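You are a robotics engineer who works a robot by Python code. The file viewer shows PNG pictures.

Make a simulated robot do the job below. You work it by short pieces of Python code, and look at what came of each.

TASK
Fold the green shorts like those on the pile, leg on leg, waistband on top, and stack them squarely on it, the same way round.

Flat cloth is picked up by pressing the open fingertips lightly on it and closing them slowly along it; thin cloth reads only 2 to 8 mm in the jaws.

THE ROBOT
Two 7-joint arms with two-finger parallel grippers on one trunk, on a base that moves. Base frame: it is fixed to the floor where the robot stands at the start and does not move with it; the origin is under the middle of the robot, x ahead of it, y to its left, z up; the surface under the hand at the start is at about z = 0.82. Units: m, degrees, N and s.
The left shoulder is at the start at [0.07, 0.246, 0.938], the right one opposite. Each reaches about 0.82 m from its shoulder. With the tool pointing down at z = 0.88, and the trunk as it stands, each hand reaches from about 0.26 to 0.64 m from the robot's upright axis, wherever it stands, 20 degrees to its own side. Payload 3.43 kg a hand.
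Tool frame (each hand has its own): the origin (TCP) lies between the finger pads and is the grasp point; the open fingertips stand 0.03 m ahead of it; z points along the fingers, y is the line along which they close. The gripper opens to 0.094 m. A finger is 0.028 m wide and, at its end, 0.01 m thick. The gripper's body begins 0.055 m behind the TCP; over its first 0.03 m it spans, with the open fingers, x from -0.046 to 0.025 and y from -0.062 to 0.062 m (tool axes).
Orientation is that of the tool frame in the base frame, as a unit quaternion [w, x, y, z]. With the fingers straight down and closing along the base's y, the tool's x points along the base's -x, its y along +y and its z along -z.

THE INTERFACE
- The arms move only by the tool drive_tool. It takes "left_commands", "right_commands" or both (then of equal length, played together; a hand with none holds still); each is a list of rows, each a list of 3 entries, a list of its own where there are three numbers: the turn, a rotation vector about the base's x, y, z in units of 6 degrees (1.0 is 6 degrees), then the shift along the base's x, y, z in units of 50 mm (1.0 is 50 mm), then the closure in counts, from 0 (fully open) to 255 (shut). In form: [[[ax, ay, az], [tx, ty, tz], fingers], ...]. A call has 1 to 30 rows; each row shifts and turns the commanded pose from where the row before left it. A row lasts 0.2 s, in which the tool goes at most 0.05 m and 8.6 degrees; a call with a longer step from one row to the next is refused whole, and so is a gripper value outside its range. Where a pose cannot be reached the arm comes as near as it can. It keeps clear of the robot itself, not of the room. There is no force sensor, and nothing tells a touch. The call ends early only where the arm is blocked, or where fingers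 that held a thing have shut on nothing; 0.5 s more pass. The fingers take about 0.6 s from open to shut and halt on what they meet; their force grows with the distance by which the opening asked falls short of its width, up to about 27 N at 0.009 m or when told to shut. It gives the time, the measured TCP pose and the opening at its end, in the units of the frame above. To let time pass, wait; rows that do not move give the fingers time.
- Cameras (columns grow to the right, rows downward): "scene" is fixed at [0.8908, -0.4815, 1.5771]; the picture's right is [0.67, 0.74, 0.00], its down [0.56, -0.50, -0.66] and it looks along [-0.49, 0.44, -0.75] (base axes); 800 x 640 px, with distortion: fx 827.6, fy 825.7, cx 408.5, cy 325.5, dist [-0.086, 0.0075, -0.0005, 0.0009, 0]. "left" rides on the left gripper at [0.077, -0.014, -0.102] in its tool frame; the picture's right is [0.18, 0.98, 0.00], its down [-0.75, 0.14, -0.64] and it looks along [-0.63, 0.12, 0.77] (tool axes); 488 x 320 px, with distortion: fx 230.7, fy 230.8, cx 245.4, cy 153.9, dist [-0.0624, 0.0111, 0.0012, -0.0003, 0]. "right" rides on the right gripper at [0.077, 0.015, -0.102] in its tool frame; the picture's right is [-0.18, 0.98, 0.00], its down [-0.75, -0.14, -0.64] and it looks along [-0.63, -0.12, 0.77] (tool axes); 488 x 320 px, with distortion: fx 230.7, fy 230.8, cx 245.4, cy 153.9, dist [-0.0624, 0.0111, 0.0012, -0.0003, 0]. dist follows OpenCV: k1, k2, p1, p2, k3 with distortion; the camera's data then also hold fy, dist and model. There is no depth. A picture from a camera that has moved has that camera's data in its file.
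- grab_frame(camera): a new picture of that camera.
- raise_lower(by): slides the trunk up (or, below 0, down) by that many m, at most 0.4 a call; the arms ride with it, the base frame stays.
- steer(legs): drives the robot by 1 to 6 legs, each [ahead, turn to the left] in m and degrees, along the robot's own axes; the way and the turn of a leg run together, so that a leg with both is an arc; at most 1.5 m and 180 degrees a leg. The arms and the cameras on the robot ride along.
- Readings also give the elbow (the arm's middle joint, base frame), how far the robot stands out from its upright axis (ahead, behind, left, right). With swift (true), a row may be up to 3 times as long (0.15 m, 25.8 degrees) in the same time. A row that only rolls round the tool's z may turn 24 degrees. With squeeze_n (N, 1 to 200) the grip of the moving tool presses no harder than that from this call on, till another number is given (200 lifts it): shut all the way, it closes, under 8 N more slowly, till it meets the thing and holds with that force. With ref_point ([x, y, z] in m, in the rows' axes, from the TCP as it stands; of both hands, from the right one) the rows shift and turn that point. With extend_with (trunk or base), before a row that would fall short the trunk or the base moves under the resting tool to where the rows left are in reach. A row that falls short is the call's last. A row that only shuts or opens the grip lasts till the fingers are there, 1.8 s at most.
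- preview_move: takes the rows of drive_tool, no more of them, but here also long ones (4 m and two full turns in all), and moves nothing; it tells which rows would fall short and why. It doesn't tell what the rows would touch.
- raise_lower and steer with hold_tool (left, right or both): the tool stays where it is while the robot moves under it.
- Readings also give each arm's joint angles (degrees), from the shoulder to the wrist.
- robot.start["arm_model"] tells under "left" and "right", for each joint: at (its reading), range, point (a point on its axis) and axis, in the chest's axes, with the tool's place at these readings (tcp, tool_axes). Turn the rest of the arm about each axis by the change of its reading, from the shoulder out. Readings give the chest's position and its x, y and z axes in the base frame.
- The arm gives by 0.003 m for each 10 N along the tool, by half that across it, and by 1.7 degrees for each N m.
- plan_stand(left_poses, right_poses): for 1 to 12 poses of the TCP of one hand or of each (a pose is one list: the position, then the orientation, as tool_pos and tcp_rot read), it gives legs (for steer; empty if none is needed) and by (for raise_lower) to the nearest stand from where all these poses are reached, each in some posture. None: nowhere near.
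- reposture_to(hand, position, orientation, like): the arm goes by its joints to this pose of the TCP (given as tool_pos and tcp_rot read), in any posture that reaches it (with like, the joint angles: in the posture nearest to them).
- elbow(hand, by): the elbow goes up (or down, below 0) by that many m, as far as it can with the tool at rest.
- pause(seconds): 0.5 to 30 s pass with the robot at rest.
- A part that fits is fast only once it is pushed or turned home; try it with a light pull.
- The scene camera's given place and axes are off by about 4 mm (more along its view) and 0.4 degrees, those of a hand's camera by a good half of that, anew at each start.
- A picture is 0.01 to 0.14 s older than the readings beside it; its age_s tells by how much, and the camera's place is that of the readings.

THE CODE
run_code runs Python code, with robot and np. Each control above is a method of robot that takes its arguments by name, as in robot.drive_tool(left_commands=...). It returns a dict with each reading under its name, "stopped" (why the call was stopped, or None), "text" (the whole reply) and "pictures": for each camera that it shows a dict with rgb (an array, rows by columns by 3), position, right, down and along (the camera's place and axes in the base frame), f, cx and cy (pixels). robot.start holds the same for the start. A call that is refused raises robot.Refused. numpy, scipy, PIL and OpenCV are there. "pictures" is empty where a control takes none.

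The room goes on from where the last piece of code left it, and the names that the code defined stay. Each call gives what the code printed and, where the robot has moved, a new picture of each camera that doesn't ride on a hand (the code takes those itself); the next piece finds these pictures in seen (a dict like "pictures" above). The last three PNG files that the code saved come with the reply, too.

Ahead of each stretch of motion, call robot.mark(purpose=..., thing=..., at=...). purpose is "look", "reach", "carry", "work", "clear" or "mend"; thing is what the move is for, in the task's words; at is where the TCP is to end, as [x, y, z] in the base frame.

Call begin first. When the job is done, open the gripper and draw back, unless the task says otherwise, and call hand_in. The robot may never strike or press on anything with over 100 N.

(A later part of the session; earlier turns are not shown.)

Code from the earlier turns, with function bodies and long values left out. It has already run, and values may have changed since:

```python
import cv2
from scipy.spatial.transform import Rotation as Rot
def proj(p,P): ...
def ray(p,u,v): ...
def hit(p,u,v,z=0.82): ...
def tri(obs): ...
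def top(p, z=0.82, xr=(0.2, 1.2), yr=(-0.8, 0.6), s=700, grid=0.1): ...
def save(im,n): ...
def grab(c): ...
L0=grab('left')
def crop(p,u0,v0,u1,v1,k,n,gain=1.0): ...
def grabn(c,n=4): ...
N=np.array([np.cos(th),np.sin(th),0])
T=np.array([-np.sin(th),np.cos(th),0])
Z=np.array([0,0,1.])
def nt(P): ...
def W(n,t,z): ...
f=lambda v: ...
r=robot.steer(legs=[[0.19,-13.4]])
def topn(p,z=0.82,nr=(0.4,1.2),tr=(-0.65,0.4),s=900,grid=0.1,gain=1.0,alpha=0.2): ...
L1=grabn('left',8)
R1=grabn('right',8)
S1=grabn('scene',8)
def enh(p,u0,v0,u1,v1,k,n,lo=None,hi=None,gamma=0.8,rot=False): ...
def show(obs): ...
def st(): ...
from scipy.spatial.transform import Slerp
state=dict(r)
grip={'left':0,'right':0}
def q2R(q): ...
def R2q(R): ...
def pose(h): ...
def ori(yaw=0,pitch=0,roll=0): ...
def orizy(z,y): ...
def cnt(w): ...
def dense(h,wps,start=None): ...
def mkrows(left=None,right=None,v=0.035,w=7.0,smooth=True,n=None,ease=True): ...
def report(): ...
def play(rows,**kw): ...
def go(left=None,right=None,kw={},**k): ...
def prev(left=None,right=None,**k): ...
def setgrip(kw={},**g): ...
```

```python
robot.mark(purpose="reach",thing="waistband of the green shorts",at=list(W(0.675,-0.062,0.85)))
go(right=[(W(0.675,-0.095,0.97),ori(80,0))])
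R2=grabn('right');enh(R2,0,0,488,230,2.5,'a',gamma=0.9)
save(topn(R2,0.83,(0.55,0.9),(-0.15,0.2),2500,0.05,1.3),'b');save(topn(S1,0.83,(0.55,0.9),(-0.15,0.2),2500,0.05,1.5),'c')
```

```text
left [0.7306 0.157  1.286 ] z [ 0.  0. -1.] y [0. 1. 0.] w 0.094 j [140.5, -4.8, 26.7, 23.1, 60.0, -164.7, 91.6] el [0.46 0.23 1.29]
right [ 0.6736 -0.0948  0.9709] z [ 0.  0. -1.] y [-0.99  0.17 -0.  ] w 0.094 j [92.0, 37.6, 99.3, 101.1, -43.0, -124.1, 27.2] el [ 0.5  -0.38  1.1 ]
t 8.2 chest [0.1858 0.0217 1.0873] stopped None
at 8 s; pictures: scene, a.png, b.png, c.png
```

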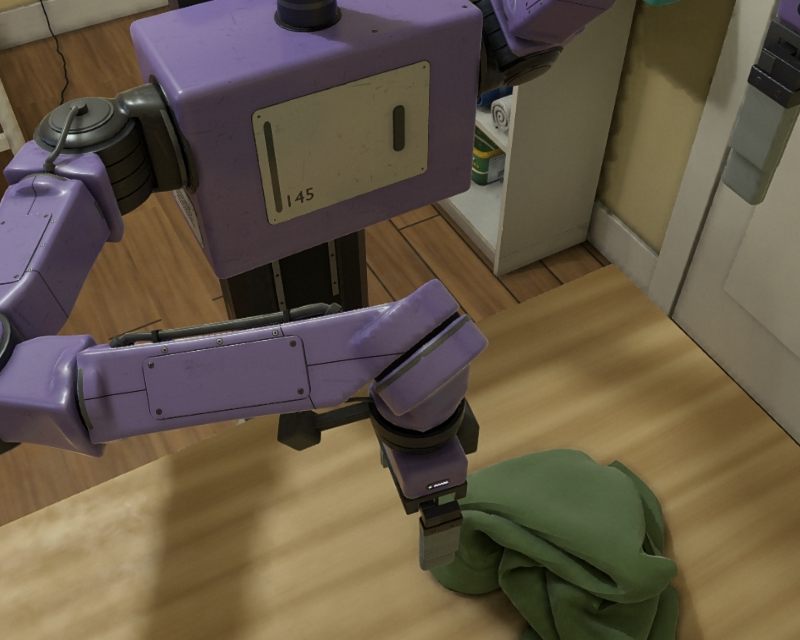

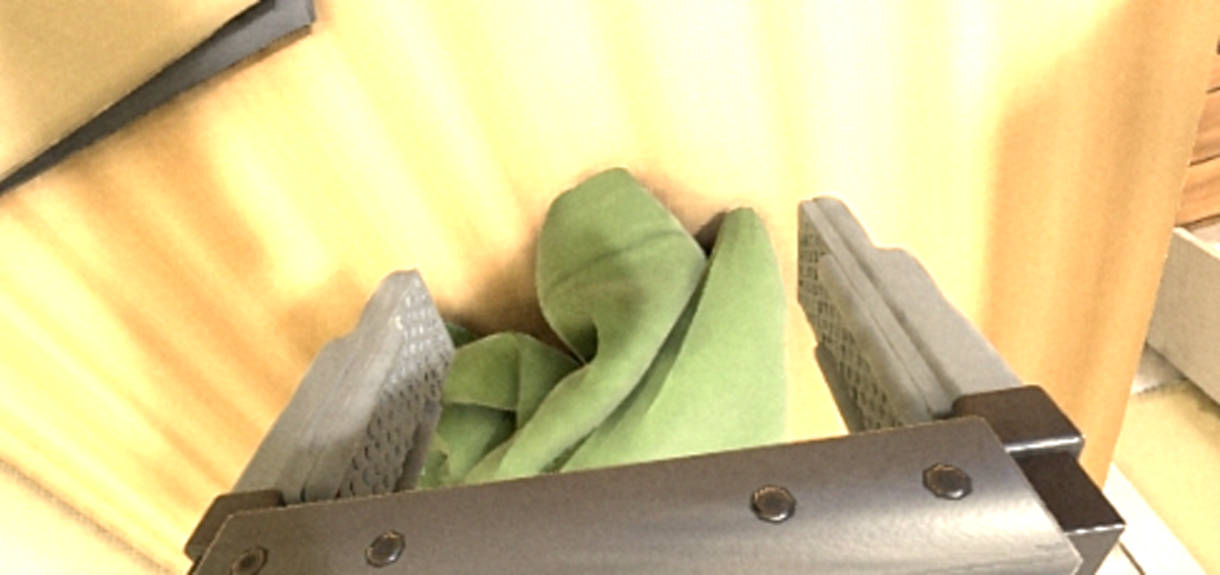

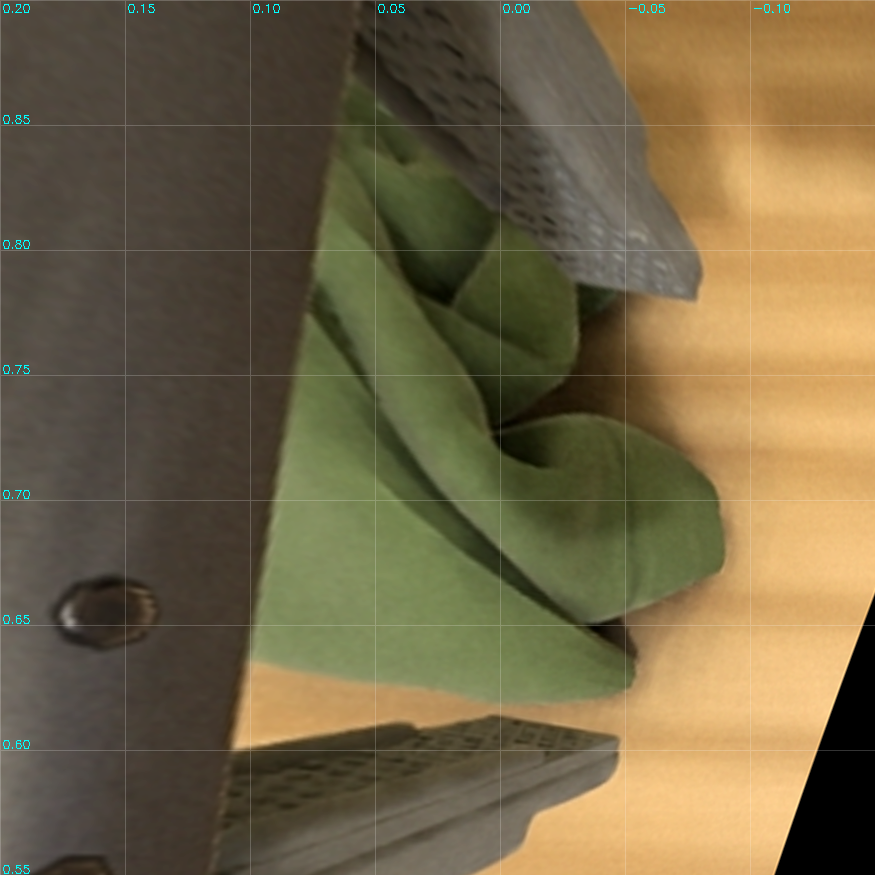

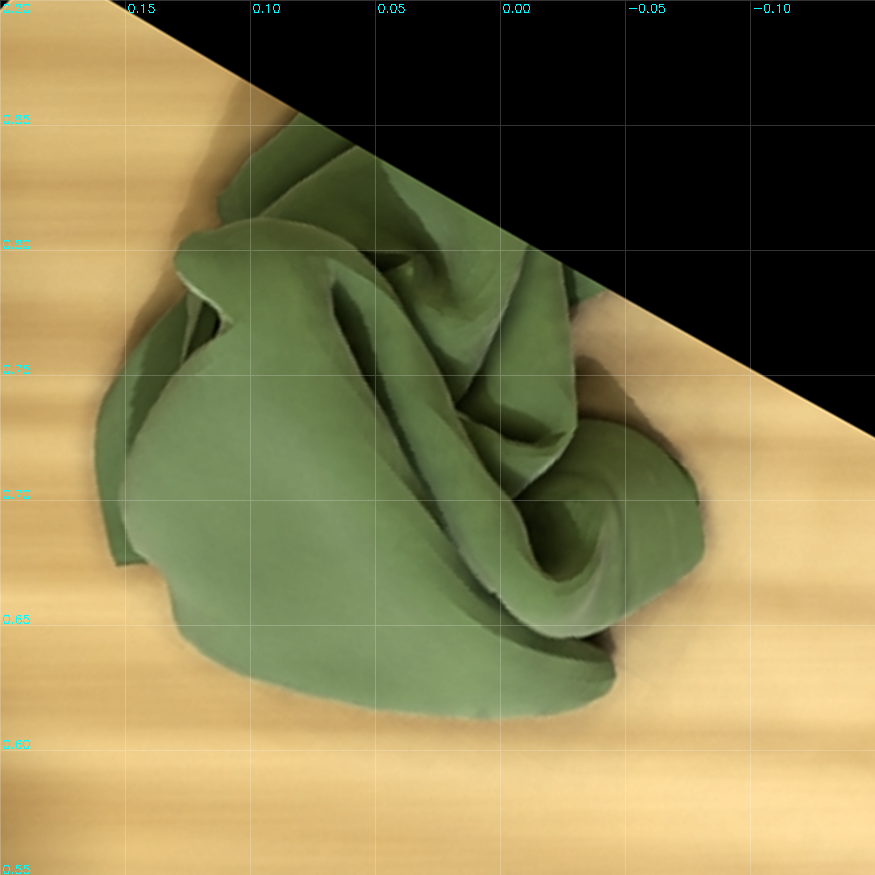

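```python
go(right=[(W(0.69,-0.072,0.89),ori(88,0)),(W(0.69,-0.071,0.853),ori(90,0))],v=0.025)
R3=grab('right');a=enh(R3,0,0,488,230,2,None,gamma=0.9)
robot.mark(purpose="work",thing="waistband of the green shorts",at=list(W(0.69,-0.071,0.853)))
setgrip(right=255)
R3=grab('right');b=enh(R3,0,0,488,230,2,None,gamma=0.9);save(np.vstack([a,b]),'a')
```

```text
left [0.7309 0.1572 1.2859] z [ 0.  0. -1.] y [0. 1. 0.] w 0.094 j [140.9, -4.8, 26.1, 23.7, 59.1, -163.2, 90.1] el [0.46 0.23 1.29]
right [ 0.6905 -0.0704  0.8529] z [-0.01 -0.   -1.  ] y [-1.    0.    0.01] w 0.094 j [75.4, 31.6, 100.5, 95.5, -63.6, -115.5, 10.7] el [ 0.51 -0.35  1.03]
t 10.1 chest [0.186  0.0218 1.0879] stopped None
left [0.7307 0.1572 1.286 ] z [ 0.  0. -1.] y [0. 1. 0.] w 0.094 j [140.9, -4.8, 26.1, 23.7, 59.1, -163.2, 90.2] el [0.46 0.23 1.29]
right [ 0.69   -0.0706  0.8535] z [ 0.   -0.01 -1.  ] y [-1.  0. -0.] w 0.0091 j [75.6, 31.9, 100.2, 95.9, -63.8, -115.1, 10.8] el [ 0.51 -0.35  1.03]
t 11.7 chest [0.1858 0.0218 1.0879] stopped None
at 12 s; pictures: scene, a.png
```

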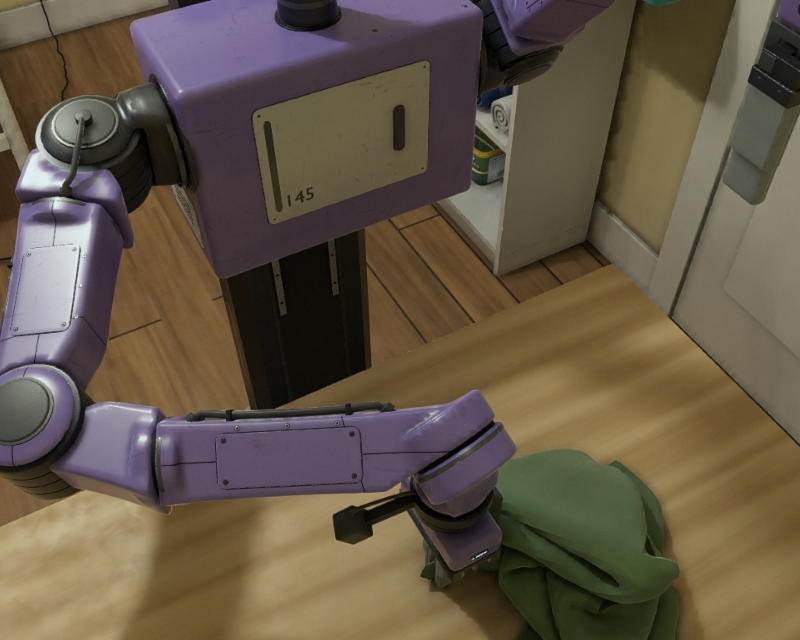

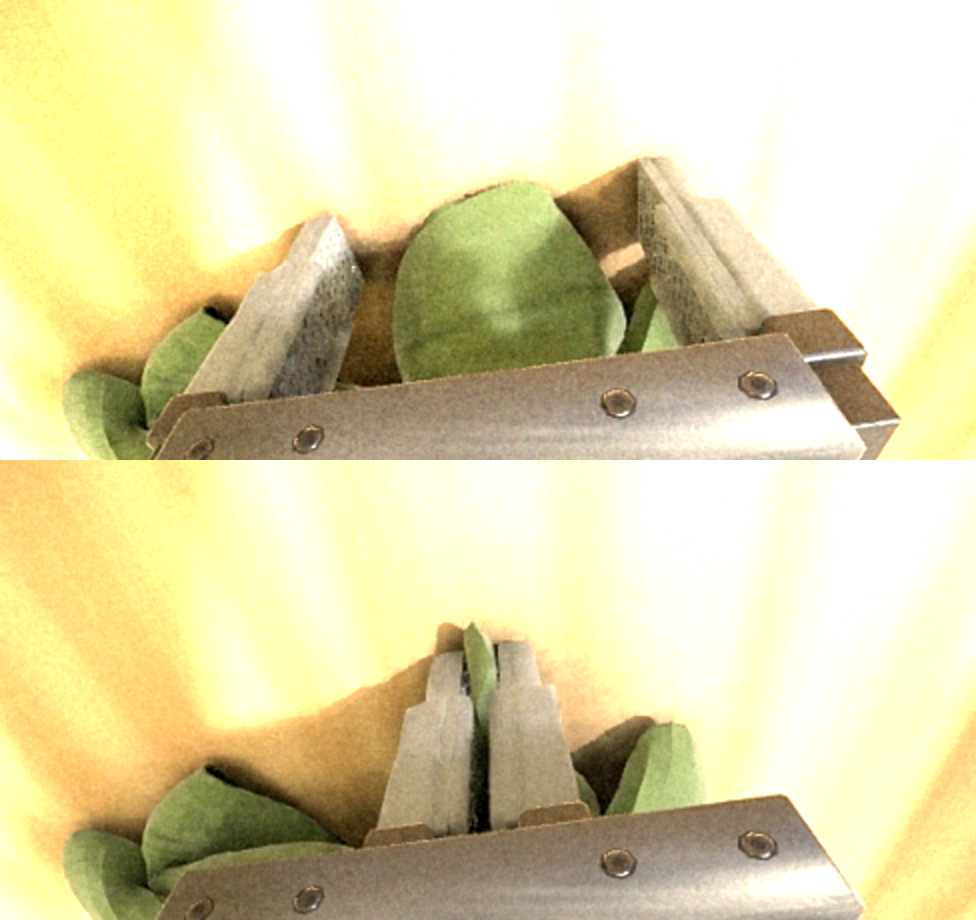

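```python
RW=[(W(0.69,-0.04,0.98),ori(88,10)),(W(0.66,0.0,1.2),ori(80,45)),(W(0.58,0.0,1.42),ori(75,80))]
LW=[(W(0.70,0.27,1.29),ori(-20,15)),(W(0.64,0.37,1.30),ori(-50,45)),(W(0.56,0.38,1.30),ori(-75,80))]
prev(LW,RW,v=0.03)
prev(LW,None);prev(None,RW)
```

```text
21 every row is in reach
17 every row is in reach
18 every row is in reach
at 12 s; pictures: scene
```

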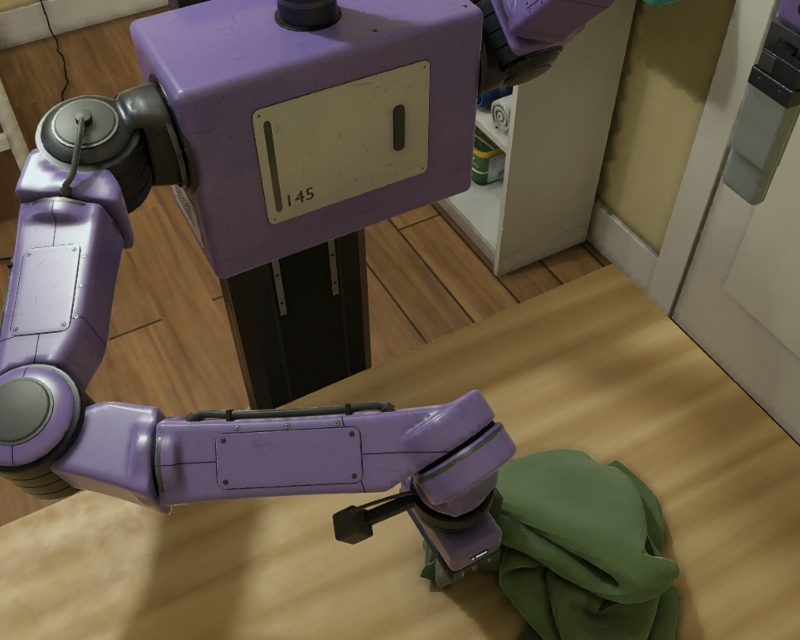

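```python
robot.mark(purpose="work",thing="green shorts",at=list(W(0.58,0.0,1.42)))
go(LW,RW,v=0.03)
L4=grabn('left');R4=grabn('right');S4=grabn('scene')
enh(L4,0,0,488,230,2.5,'a',gamma=0.9,rot=False);enh(R4,0,0,488,230,2.5,'b',gamma=0.9)
```

```text
left [0.5598 0.3805 1.2999] z [ 0.26 -0.95 -0.17] y [ 0.96  0.26 -0.  ] w 0.094 j [149.1, 92.4, 75.4, 97.0, 11.5, -98.5, -11.7] el [0.27 0.56 1.1 ]
right [0.5808 0.     1.4191] z [ 0.25  0.95 -0.18] y [-0.97  0.25  0.  ] w 0.0091 j [116.1, 40.9, 124.5, 96.4, -39.1, -64.4, 19.2] el [ 0.46 -0.4   1.21]
t 16.5 chest [0.186  0.0219 1.0871] stopped None
at 17 s; pictures: scene, a.png, b.png
```

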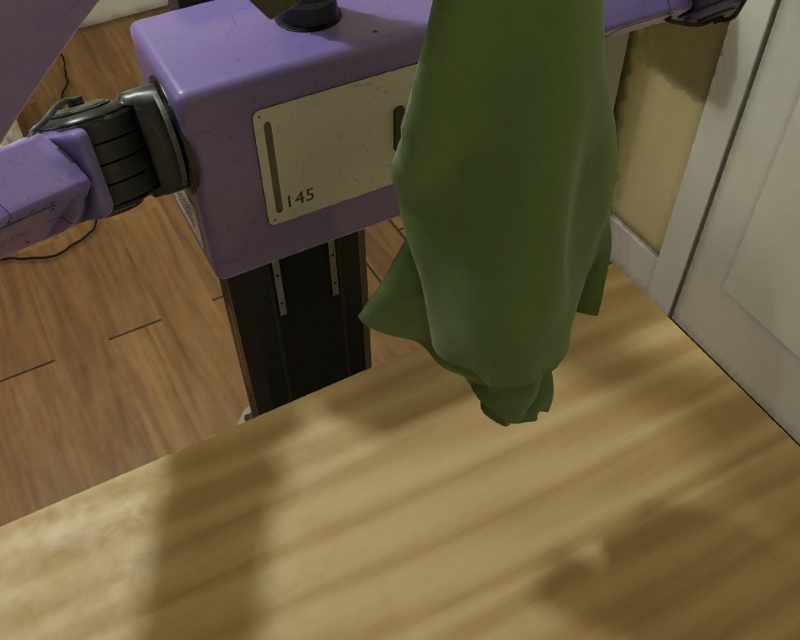

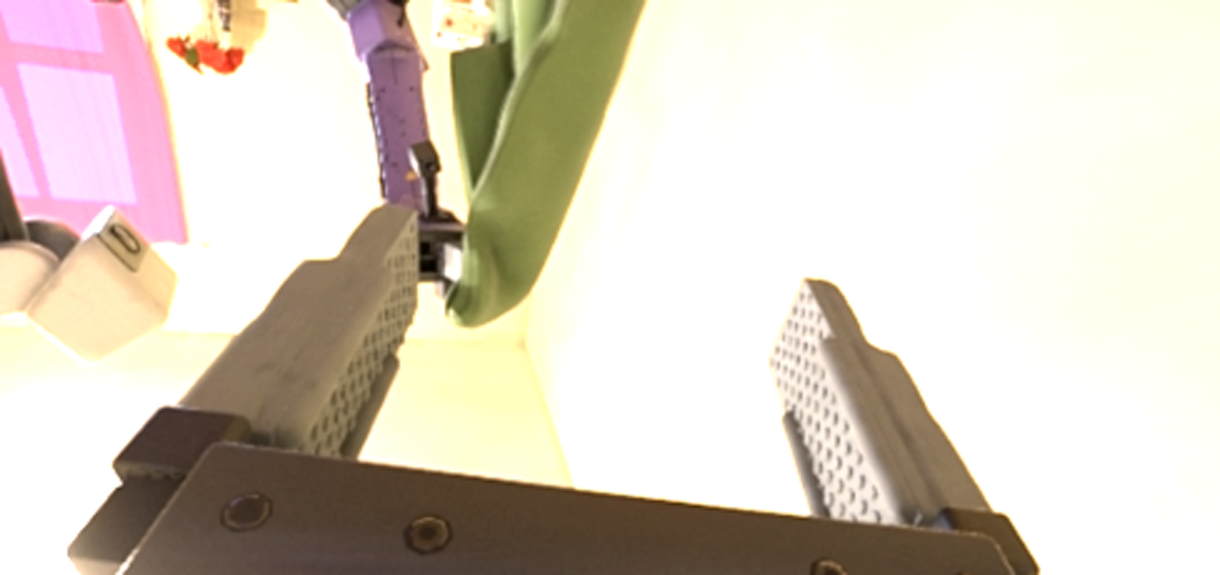

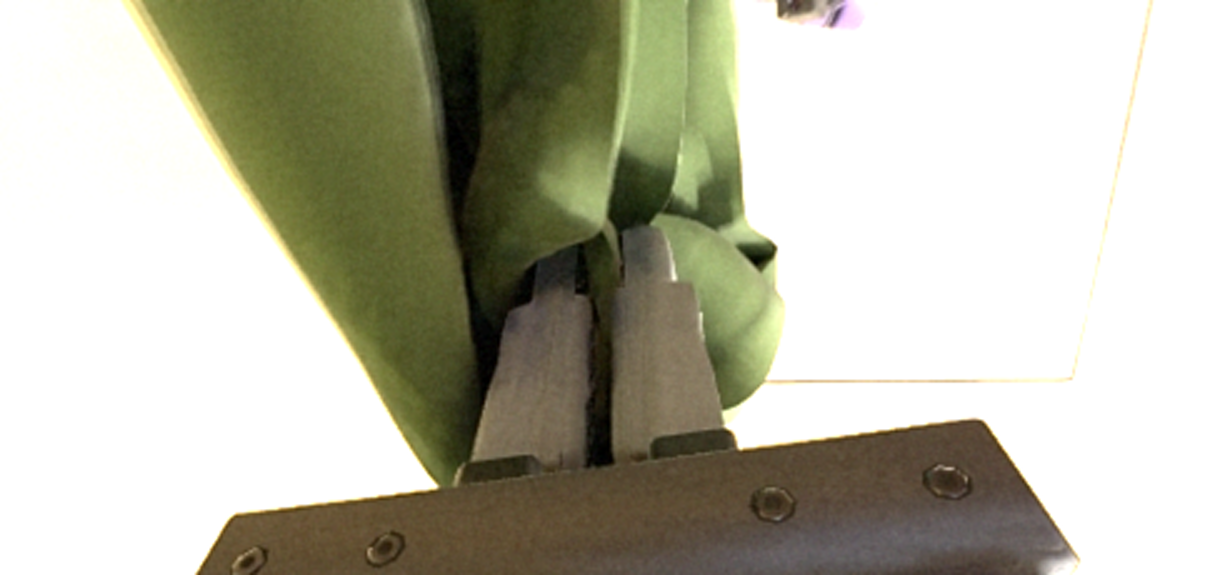

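```python
L4=grabn('left',8);R4=grabn('right',8);S4=grabn('scene',8)
enh(L4,140,0,290,145,6,'a',gamma=0.8,rot=True);enh(R4,30,0,340,200,3.5,'b',gamma=0.7,rot=True);enh(S4,340,0,640,440,2.3,'c',gamma=0.9)
```

```text
at 22 s; pictures: a.png, b.png, c.png
```

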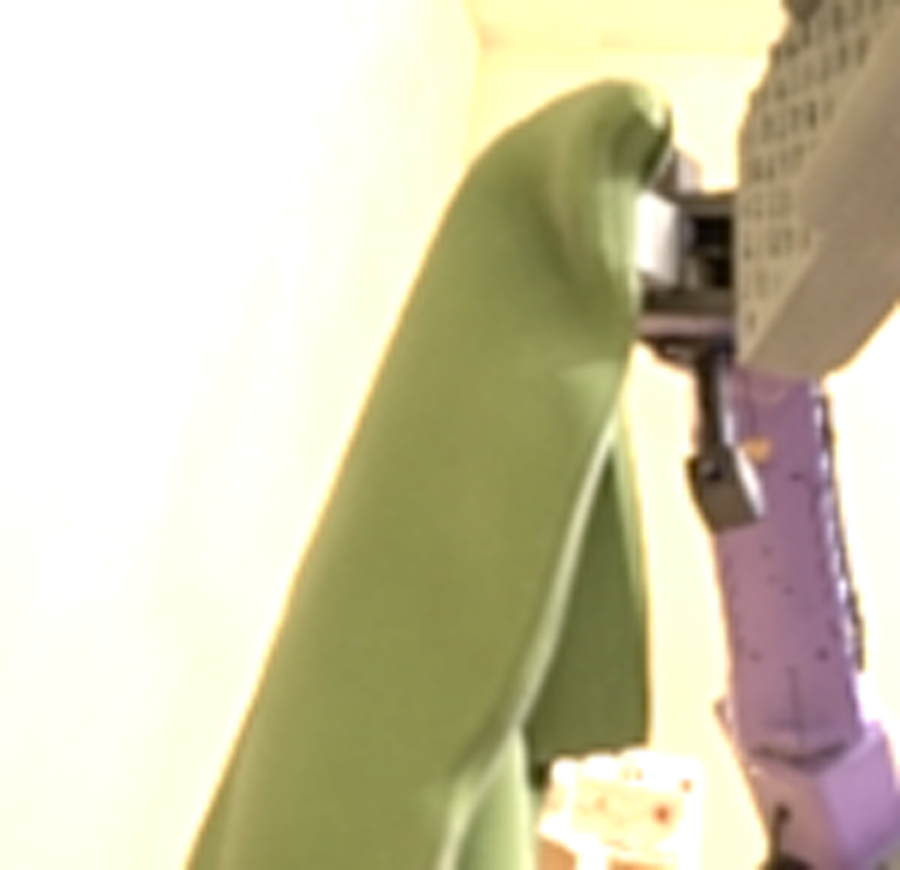

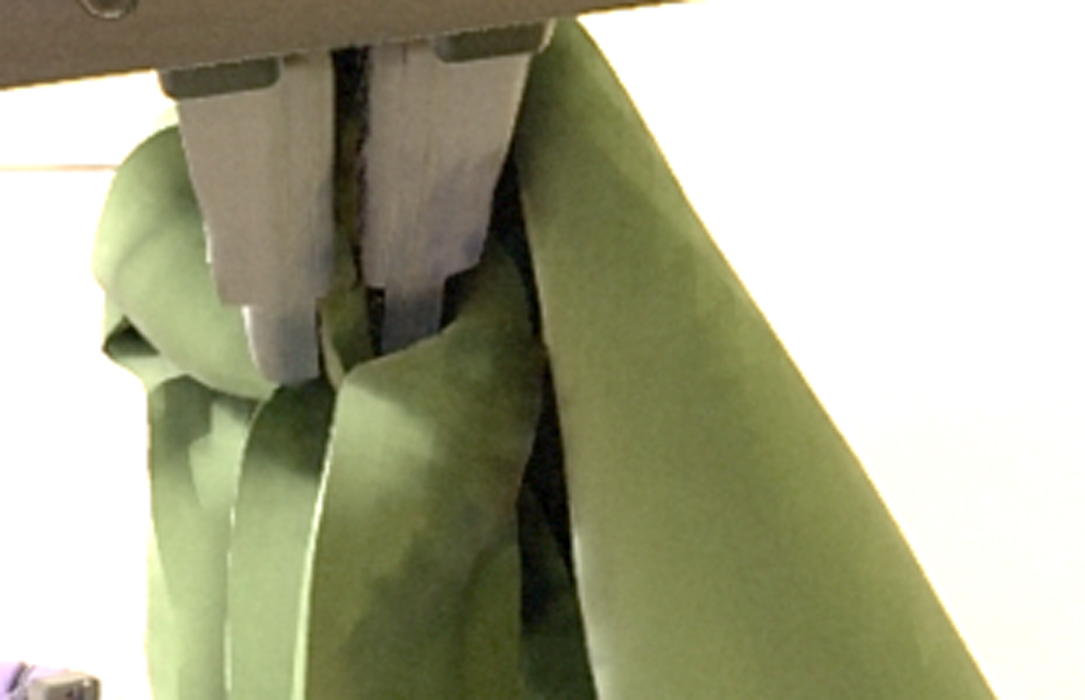

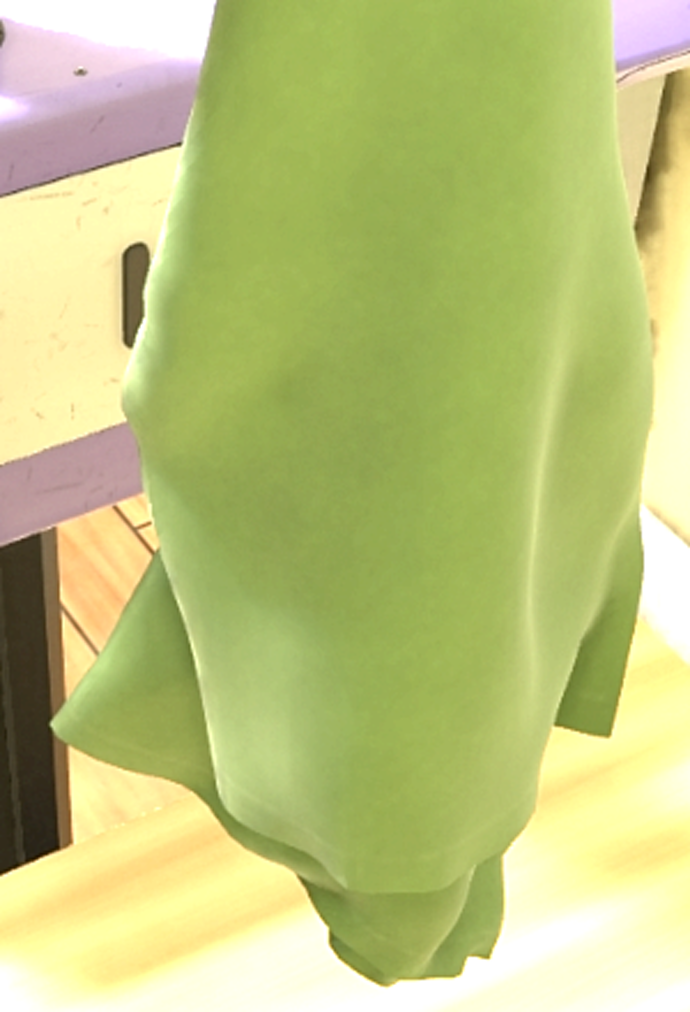

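```python
def hitp(p,u,v,axis,val):
    d=ray(p,u,v);k=(val-p['position']@axis)/(d@axis);return p['position']+k*d
print(nt(hitp(L4,182,21,T,0.02)),nt(hitp(L4,182,21,T,-0.03)))
LW=[(W(0.47,0.27,1.18),ori(-65,72))]
prev(LW)
robot.mark(purpose="reach",thing="waistband end of the green shorts",at=list(LW[-1][0]))
go(LW)
L5=grabn('left',8);S5=grabn('scene',4)
enh(L5,0,0,488,230,2.5,'a',gamma=0.8,rot=True)
```

```text
[0.5445 0.02   1.2555] [ 0.5476 -0.03    1.257 ]
7 every row is in reach
left [0.4706 0.2695 1.1798] z [ 0.4  -0.86 -0.3 ] y [0.91 0.42 0.  ] w 0.094 j [147.6, 119.7, 82.1, 141.9, -12.4, -83.6, 2.0] el [0.2  0.53 0.99]
right [5.8050e-01 5.0000e-04 1.4193e+00] z [ 0.26  0.95 -0.17] y [-0.96  0.26  0.  ] w 0.0091 j [116.2, 41.1, 124.3, 97.0, -39.9, -63.6, 19.6] el [ 0.46 -0.4   1.21]
t 23.8 chest [0.1862 0.0219 1.0871] stopped None
at 24 s; pictures: scene, a.png
```

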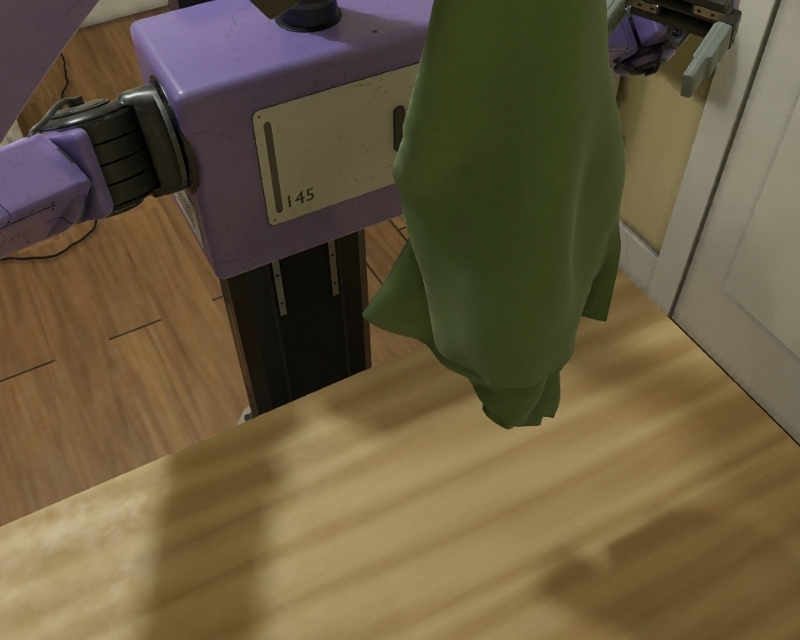

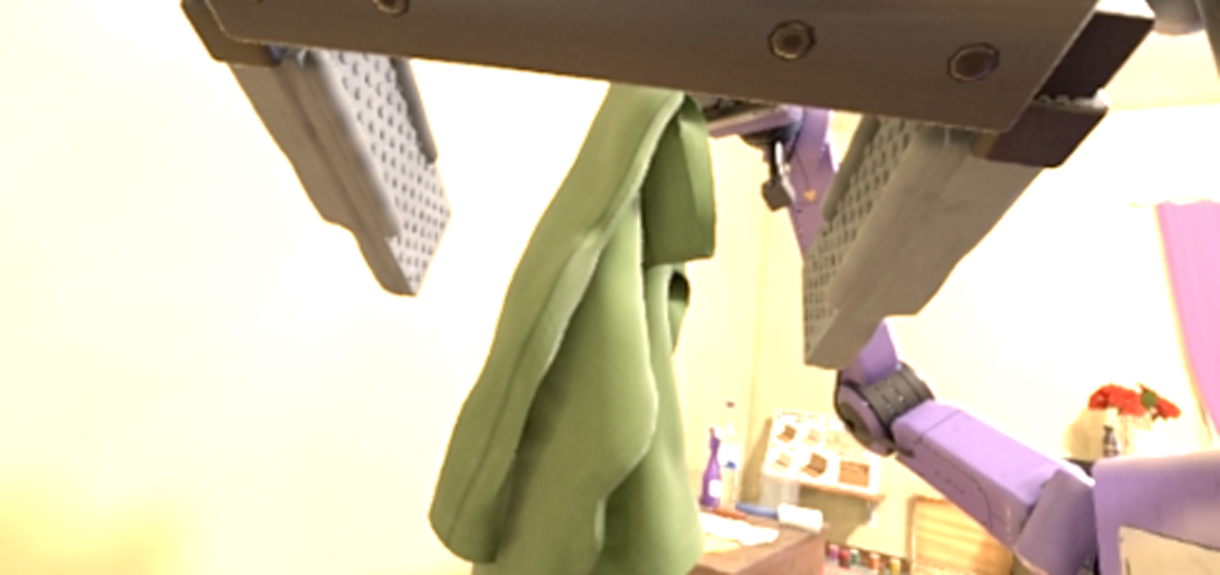

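```python
L5=grabn('left',12)
enh(L5,190,70,280,205,8,'a',gamma=0.7,rot=True)
enh(L5,190,0,330,140,7,'b',gamma=0.7,rot=True)
show([(L4,182,21),(L5,(1220-714)/2.5-.5,(575-255)/2.5-.5)])
R5=grabn('right',8)
enh(R5,120,0,340,130,5,'c',gamma=0.7,rot=True)
```

```text
[ 0.5446 -0.0057  1.2578] [array([-0.9,  0.7]), array([ 0.9, -0.8])]
at 24 s; pictures: a.png, b.png, c.png
```

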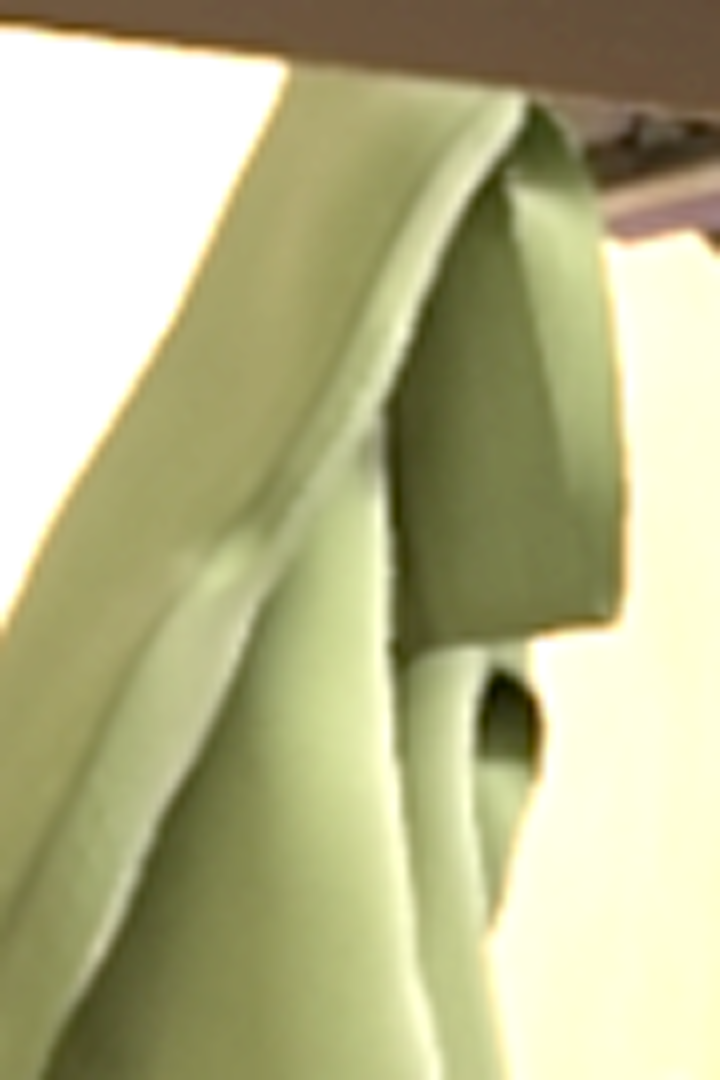

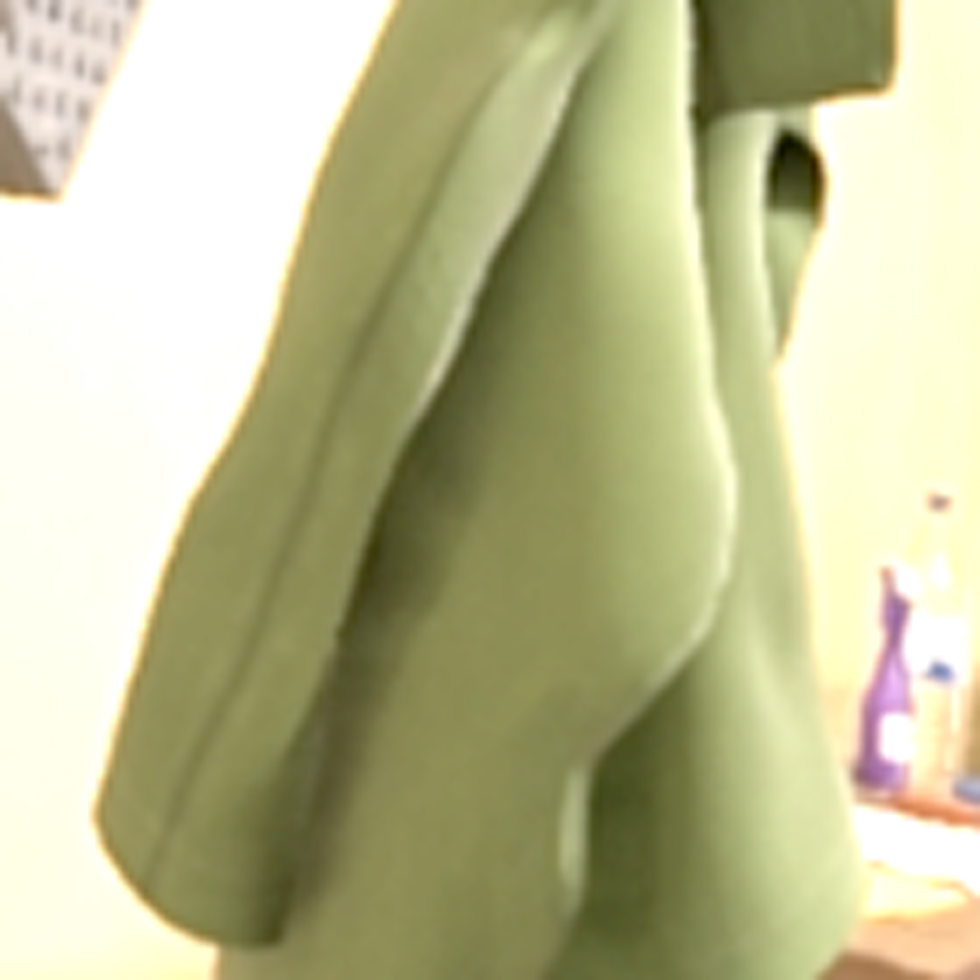

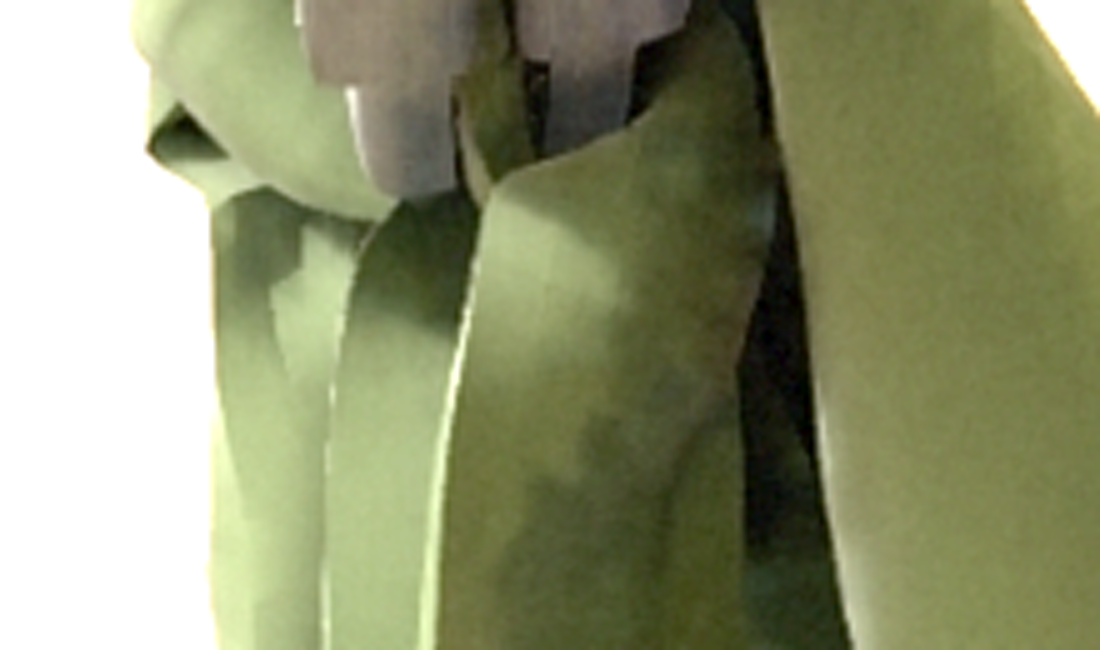

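```python
S5=grabn('scene',8)
im=enh(S5,340,0,640,440,2.3,None,gamma=0.9)
cols=[(255,0,0),(0,0,255),(255,0,255),(0,0,0),(0,160,255)]
pts=[(330-97/7,140-820/7),(330-280/7,140-940/7),(330-735/7,140-490/7),(330-825/7,140-180/7),(330-400/7,140-440/7)]
for (u,v),c in zip(pts,cols):
    for t in np.arange(-0.1,0.16,0.025):
        P=hitp(L5,u,v,T,t);q=(proj(S5,P)-[340,0])*2.3
        cv2.circle(im,tuple(np.round(q).astype(int)),3,c,-1);cv2.putText(im,'%.2f'%t,tuple(np.round(q).astype(int)),0,0.35,c)
    print(nt(hitp(L5,u,v,T,0.0)),nt(hitp(L5,u,v,T,0.05)))
save(im,'a')
g=L5['rgb'][0:140,230:330,1].astype(float);g=cv2.resize(g,None,fx=7,fy=7,interpolation=cv2.INTER_CUBIC)
hp=g-cv2.GaussianBlur(g,(0,0),14);save(np.clip(128+hp*14,0,255).astype(np.uint8)[::-1,::-1].copy(),'b')
g=S5['rgb'][0:440,340:640,1].astype(float);g=cv2.resize(g,None,fx=2.3,fy=2.3,interpolation=cv2.INTER_CUBIC)
hp=g-cv2.GaussianBlur(g,(0,0),10);save(np.clip(128+hp*20,0,255).astype(np.uint8),'c')
```

```text
[ 0.741  -0.      1.0445] [0.6963 0.05   1.0569]
[ 0.6735 -0.      1.0329] [0.6378 0.05   1.0468]
[0.5699 0.     1.156 ] [0.5481 0.05   1.1534]
[0.5571 0.     1.2328] [0.537 0.05  1.22 ]
[ 0.6683 -0.      1.1553] [0.6333 0.05   1.1528]
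at 24 s; pictures: a.png, b.png, c.png
```

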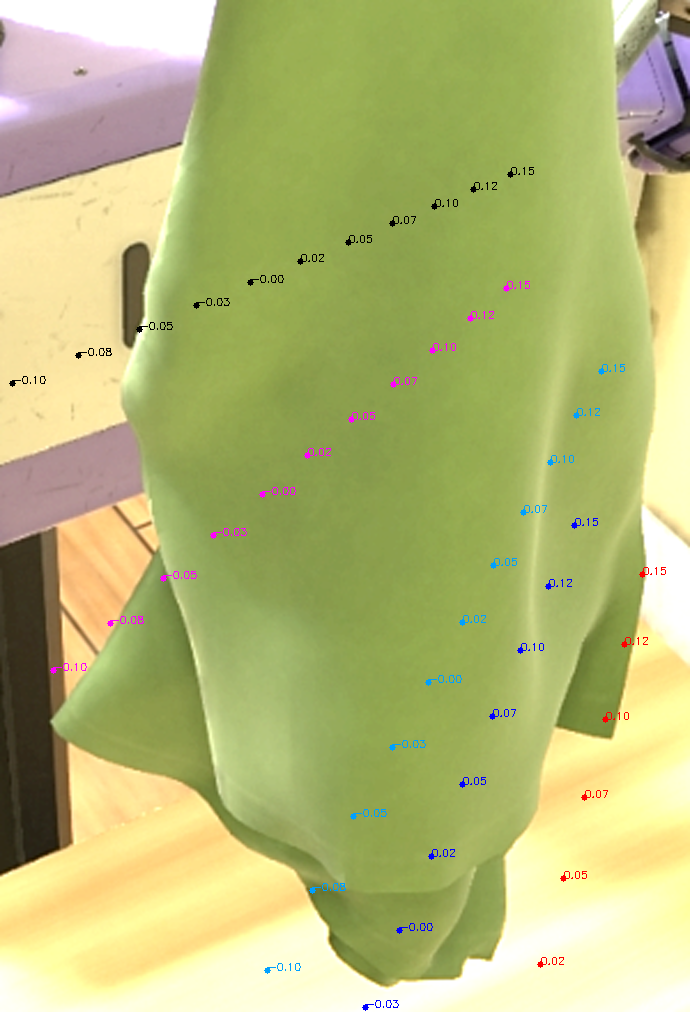

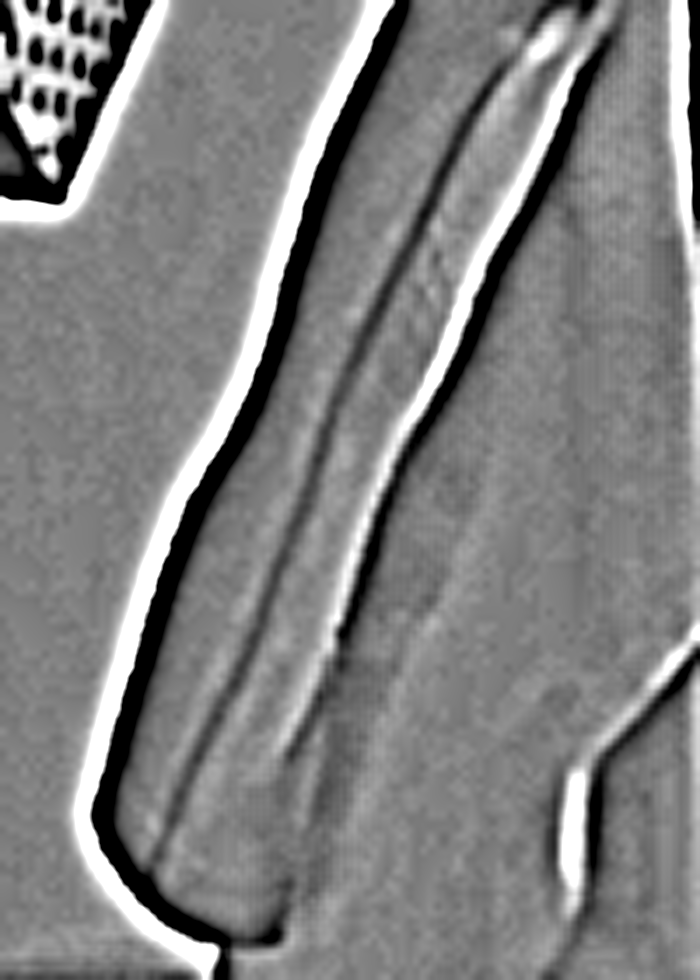

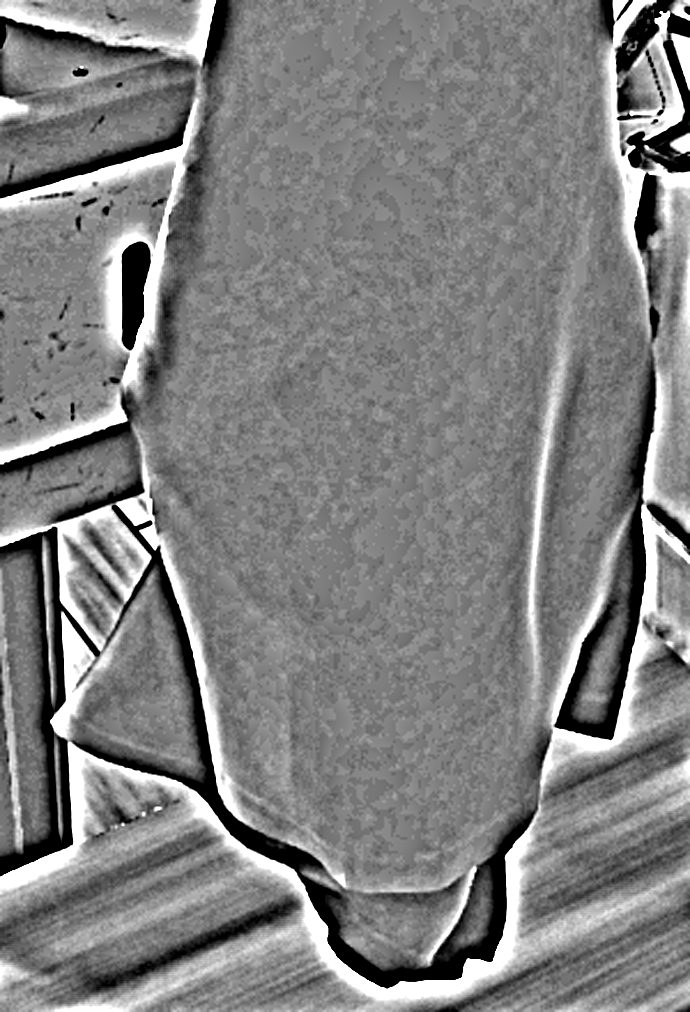

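```python
def line3(a,b):
    n1=np.cross(ray(a[0],*a[1]),ray(a[0],*a[2]));n2=np.cross(ray(b[0],*b[1]),ray(b[0],*b[2]));d=np.cross(n1,n2);return nt(d/np.linalg.norm(d))
print(line3((L4,(182,21),(202,17)),(L5,(280-620/8,205-622/8),(280-415/8,205-655/8))))
print(nt(L4['position']),nt(L5['position']))
for uv in [(505,427),(545,420),(365,315),(607,320)]:
    print(uv,[nt(hitp(S5,*uv,T,t)) for t in (-0.05,0.0,0.05,0.1)])
RW=[(W(0.66,-0.02,1.42),ori(25,80))]
prev(None,RW)
```

```text
[-0.8395 -0.4357  0.3248]
[0.5154 0.4873 1.2415] [0.4066 0.3736 1.1369]
(505, 427) [array([ 0.7258, -0.05  ,  1.1027]), array([0.6675, 0.    , 0.9926]), array([0.6091, 0.05  , 0.8825]), array([0.5507, 0.1   , 0.7724])]
(545, 420) [array([ 0.7621, -0.05  ,  1.1566]), array([0.7121, 0.    , 1.059 ]), array([0.6622, 0.05  , 0.9614]), array([0.6122, 0.1   , 0.8638])]
(365, 315) [array([ 0.5044, -0.05  ,  1.0041]), array([0.3947, 0.    , 0.871 ]), array([0.2849, 0.05  , 0.738 ]), array([0.1751, 0.1   , 0.605 ])]
(607, 320) [array([ 0.7891, -0.05  ,  1.2759]), array([ 0.7454, -0.    ,  1.206 ]), array([0.7017, 0.05  , 1.1361]), array([0.658 , 0.1   , 1.0661])]
9 every row is in reach
at 24 s; pictures: scene
```

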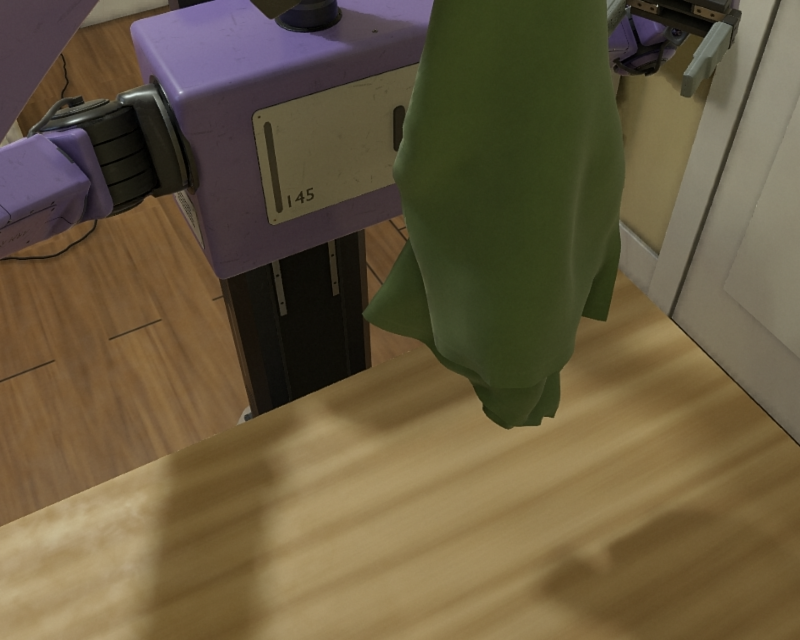

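```python
RW=[(W(0.69,0.0,1.42),ori(-3,80))]
prev(None,RW,w=5)
robot.mark(purpose="work",thing="green shorts",at=list(RW[-1][0]))
go(None,RW,w=5)
state.update(robot.pause(seconds=1.5))
L6=grabn('left',8);S6=grabn('scene',4)
enh(L6,0,0,488,230,2.5,'a',gamma=0.8,rot=True)
enh(L6,200,50,340,190,7,'b',gamma=0.7,rot=True)
```

```text
17 every row is in reach
left [0.4706 0.2692 1.1797] z [ 0.4  -0.86 -0.3 ] y [0.91 0.42 0.  ] w 0.094 j [147.6, 119.8, 81.9, 142.1, -12.5, -83.6, 1.8] el [0.2  0.53 0.99]
right [ 6.9070e-01 -6.0000e-04  1.4197e+00] z [ 0.98 -0.05 -0.17] y [0.05 1.   0.  ] w 0.009 j [149.5, 18.4, 85.5, 85.7, -80.6, -96.6, 100.1] el [ 0.4  -0.29  1.33]
t 27.9 chest [0.1862 0.0217 1.0881] stopped None
at 30 s; pictures: scene, a.png, b.png
```

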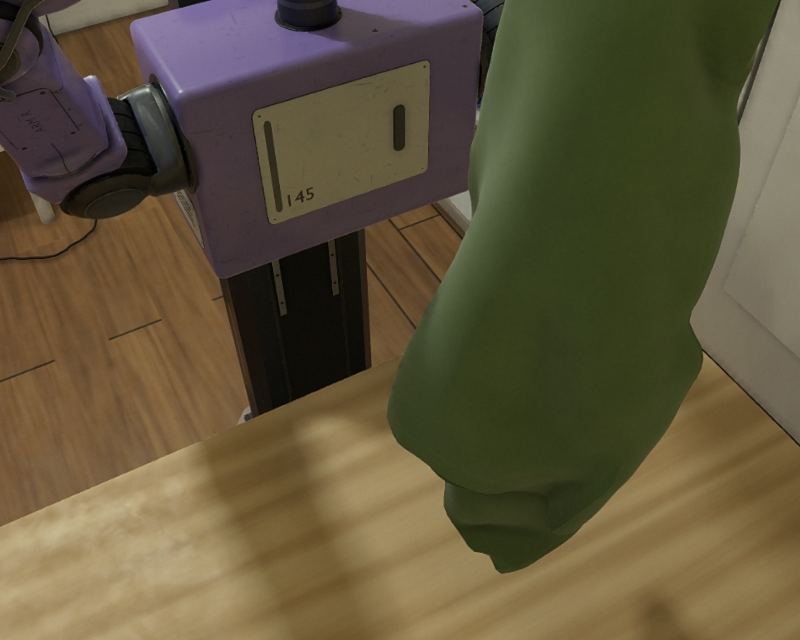

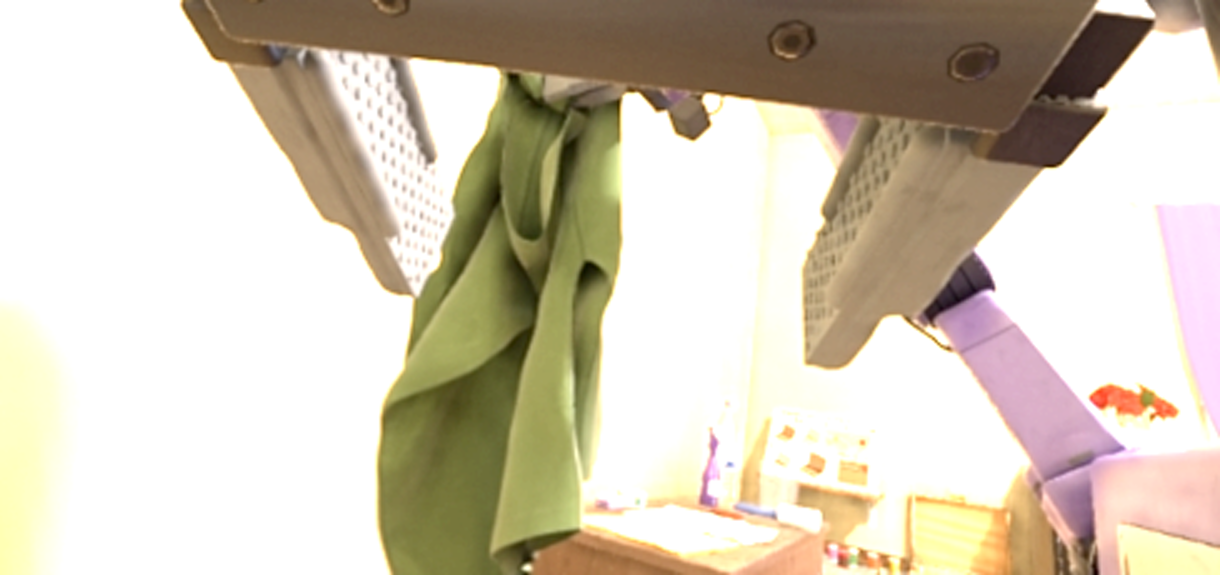

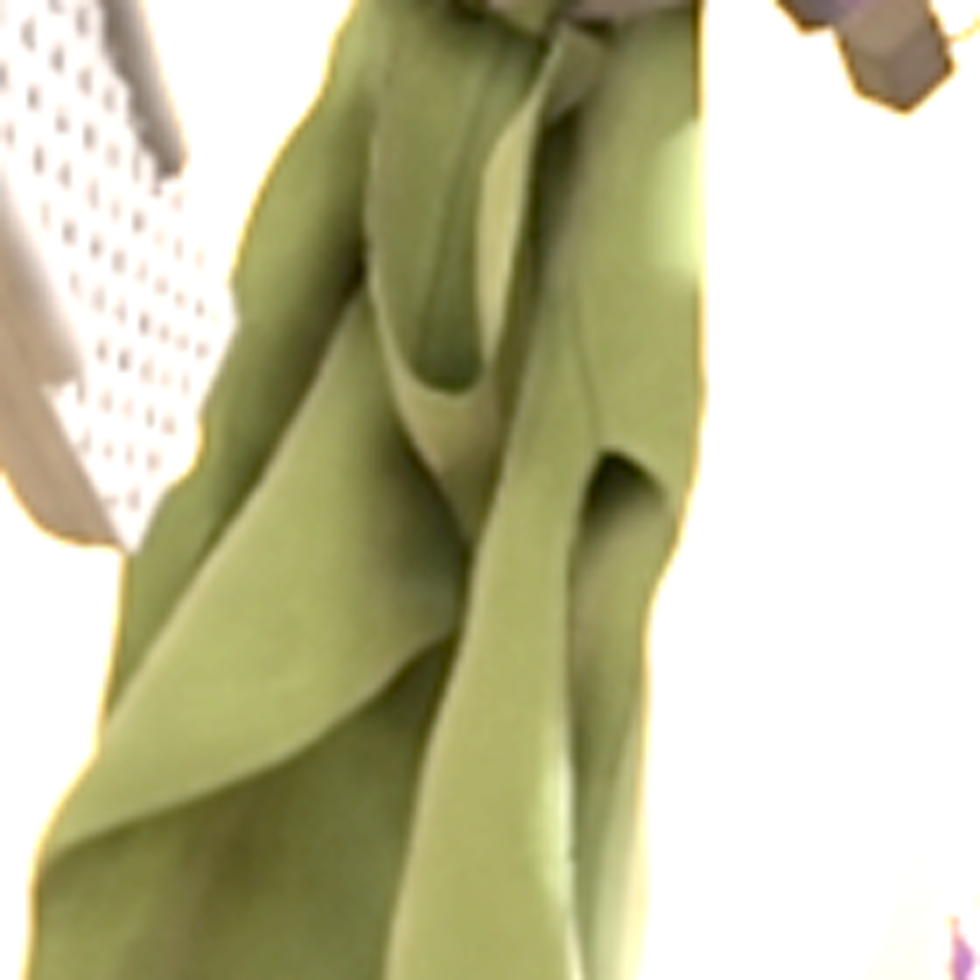

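```python
def up2px(x,y,u1,v1,k): return (u1-(x+.5)/k-.5+0.0, v1-(y+.5)/k-.5)
pU6=up2px(450,392,340,190,7)
for t in (0.0,0.035,0.06): print(nt(hitp(L6,*pU6,T,t)))
P=hitp(L6,*pU6,T,0.035)
Rl=ori(-60,82);zl=Rl.as_matrix()[:,2]
LW=[(P-0.125*zl+Z*0.02,Rl,cnt(0.065))]
prev(LW)
robot.mark(purpose="reach",thing="waistband end of the green shorts",at=list(P+Z*0.02))
go(LW)
L7=grabn('left',8)
enh(L7,0,0,488,230,2.5,'a',gamma=0.8,rot=True)
```

```text
[ 0.703  -0.      1.2669]
[0.6752 0.035  1.2547]
[0.6554 0.06   1.246 ]
8 every row is in reach
left [0.6127 0.1425 1.2922] z [ 0.5  -0.86 -0.14] y [ 0.86  0.5  -0.01] w 0.0637 j [146.3, 73.5, 74.0, 123.2, -35.4, -36.2, 0.2] el [0.32 0.54 1.18]
right [ 6.9070e-01 -3.0000e-04  1.4198e+00] z [ 0.98 -0.05 -0.17] y [0.05 1.   0.  ] w 0.009 j [149.5, 18.3, 85.5, 85.7, -80.6, -96.6, 100.1] el [ 0.4  -0.29  1.33]
t 34.3 chest [0.1861 0.0219 1.0881] stopped None
at 35 s; pictures: scene, a.png
```

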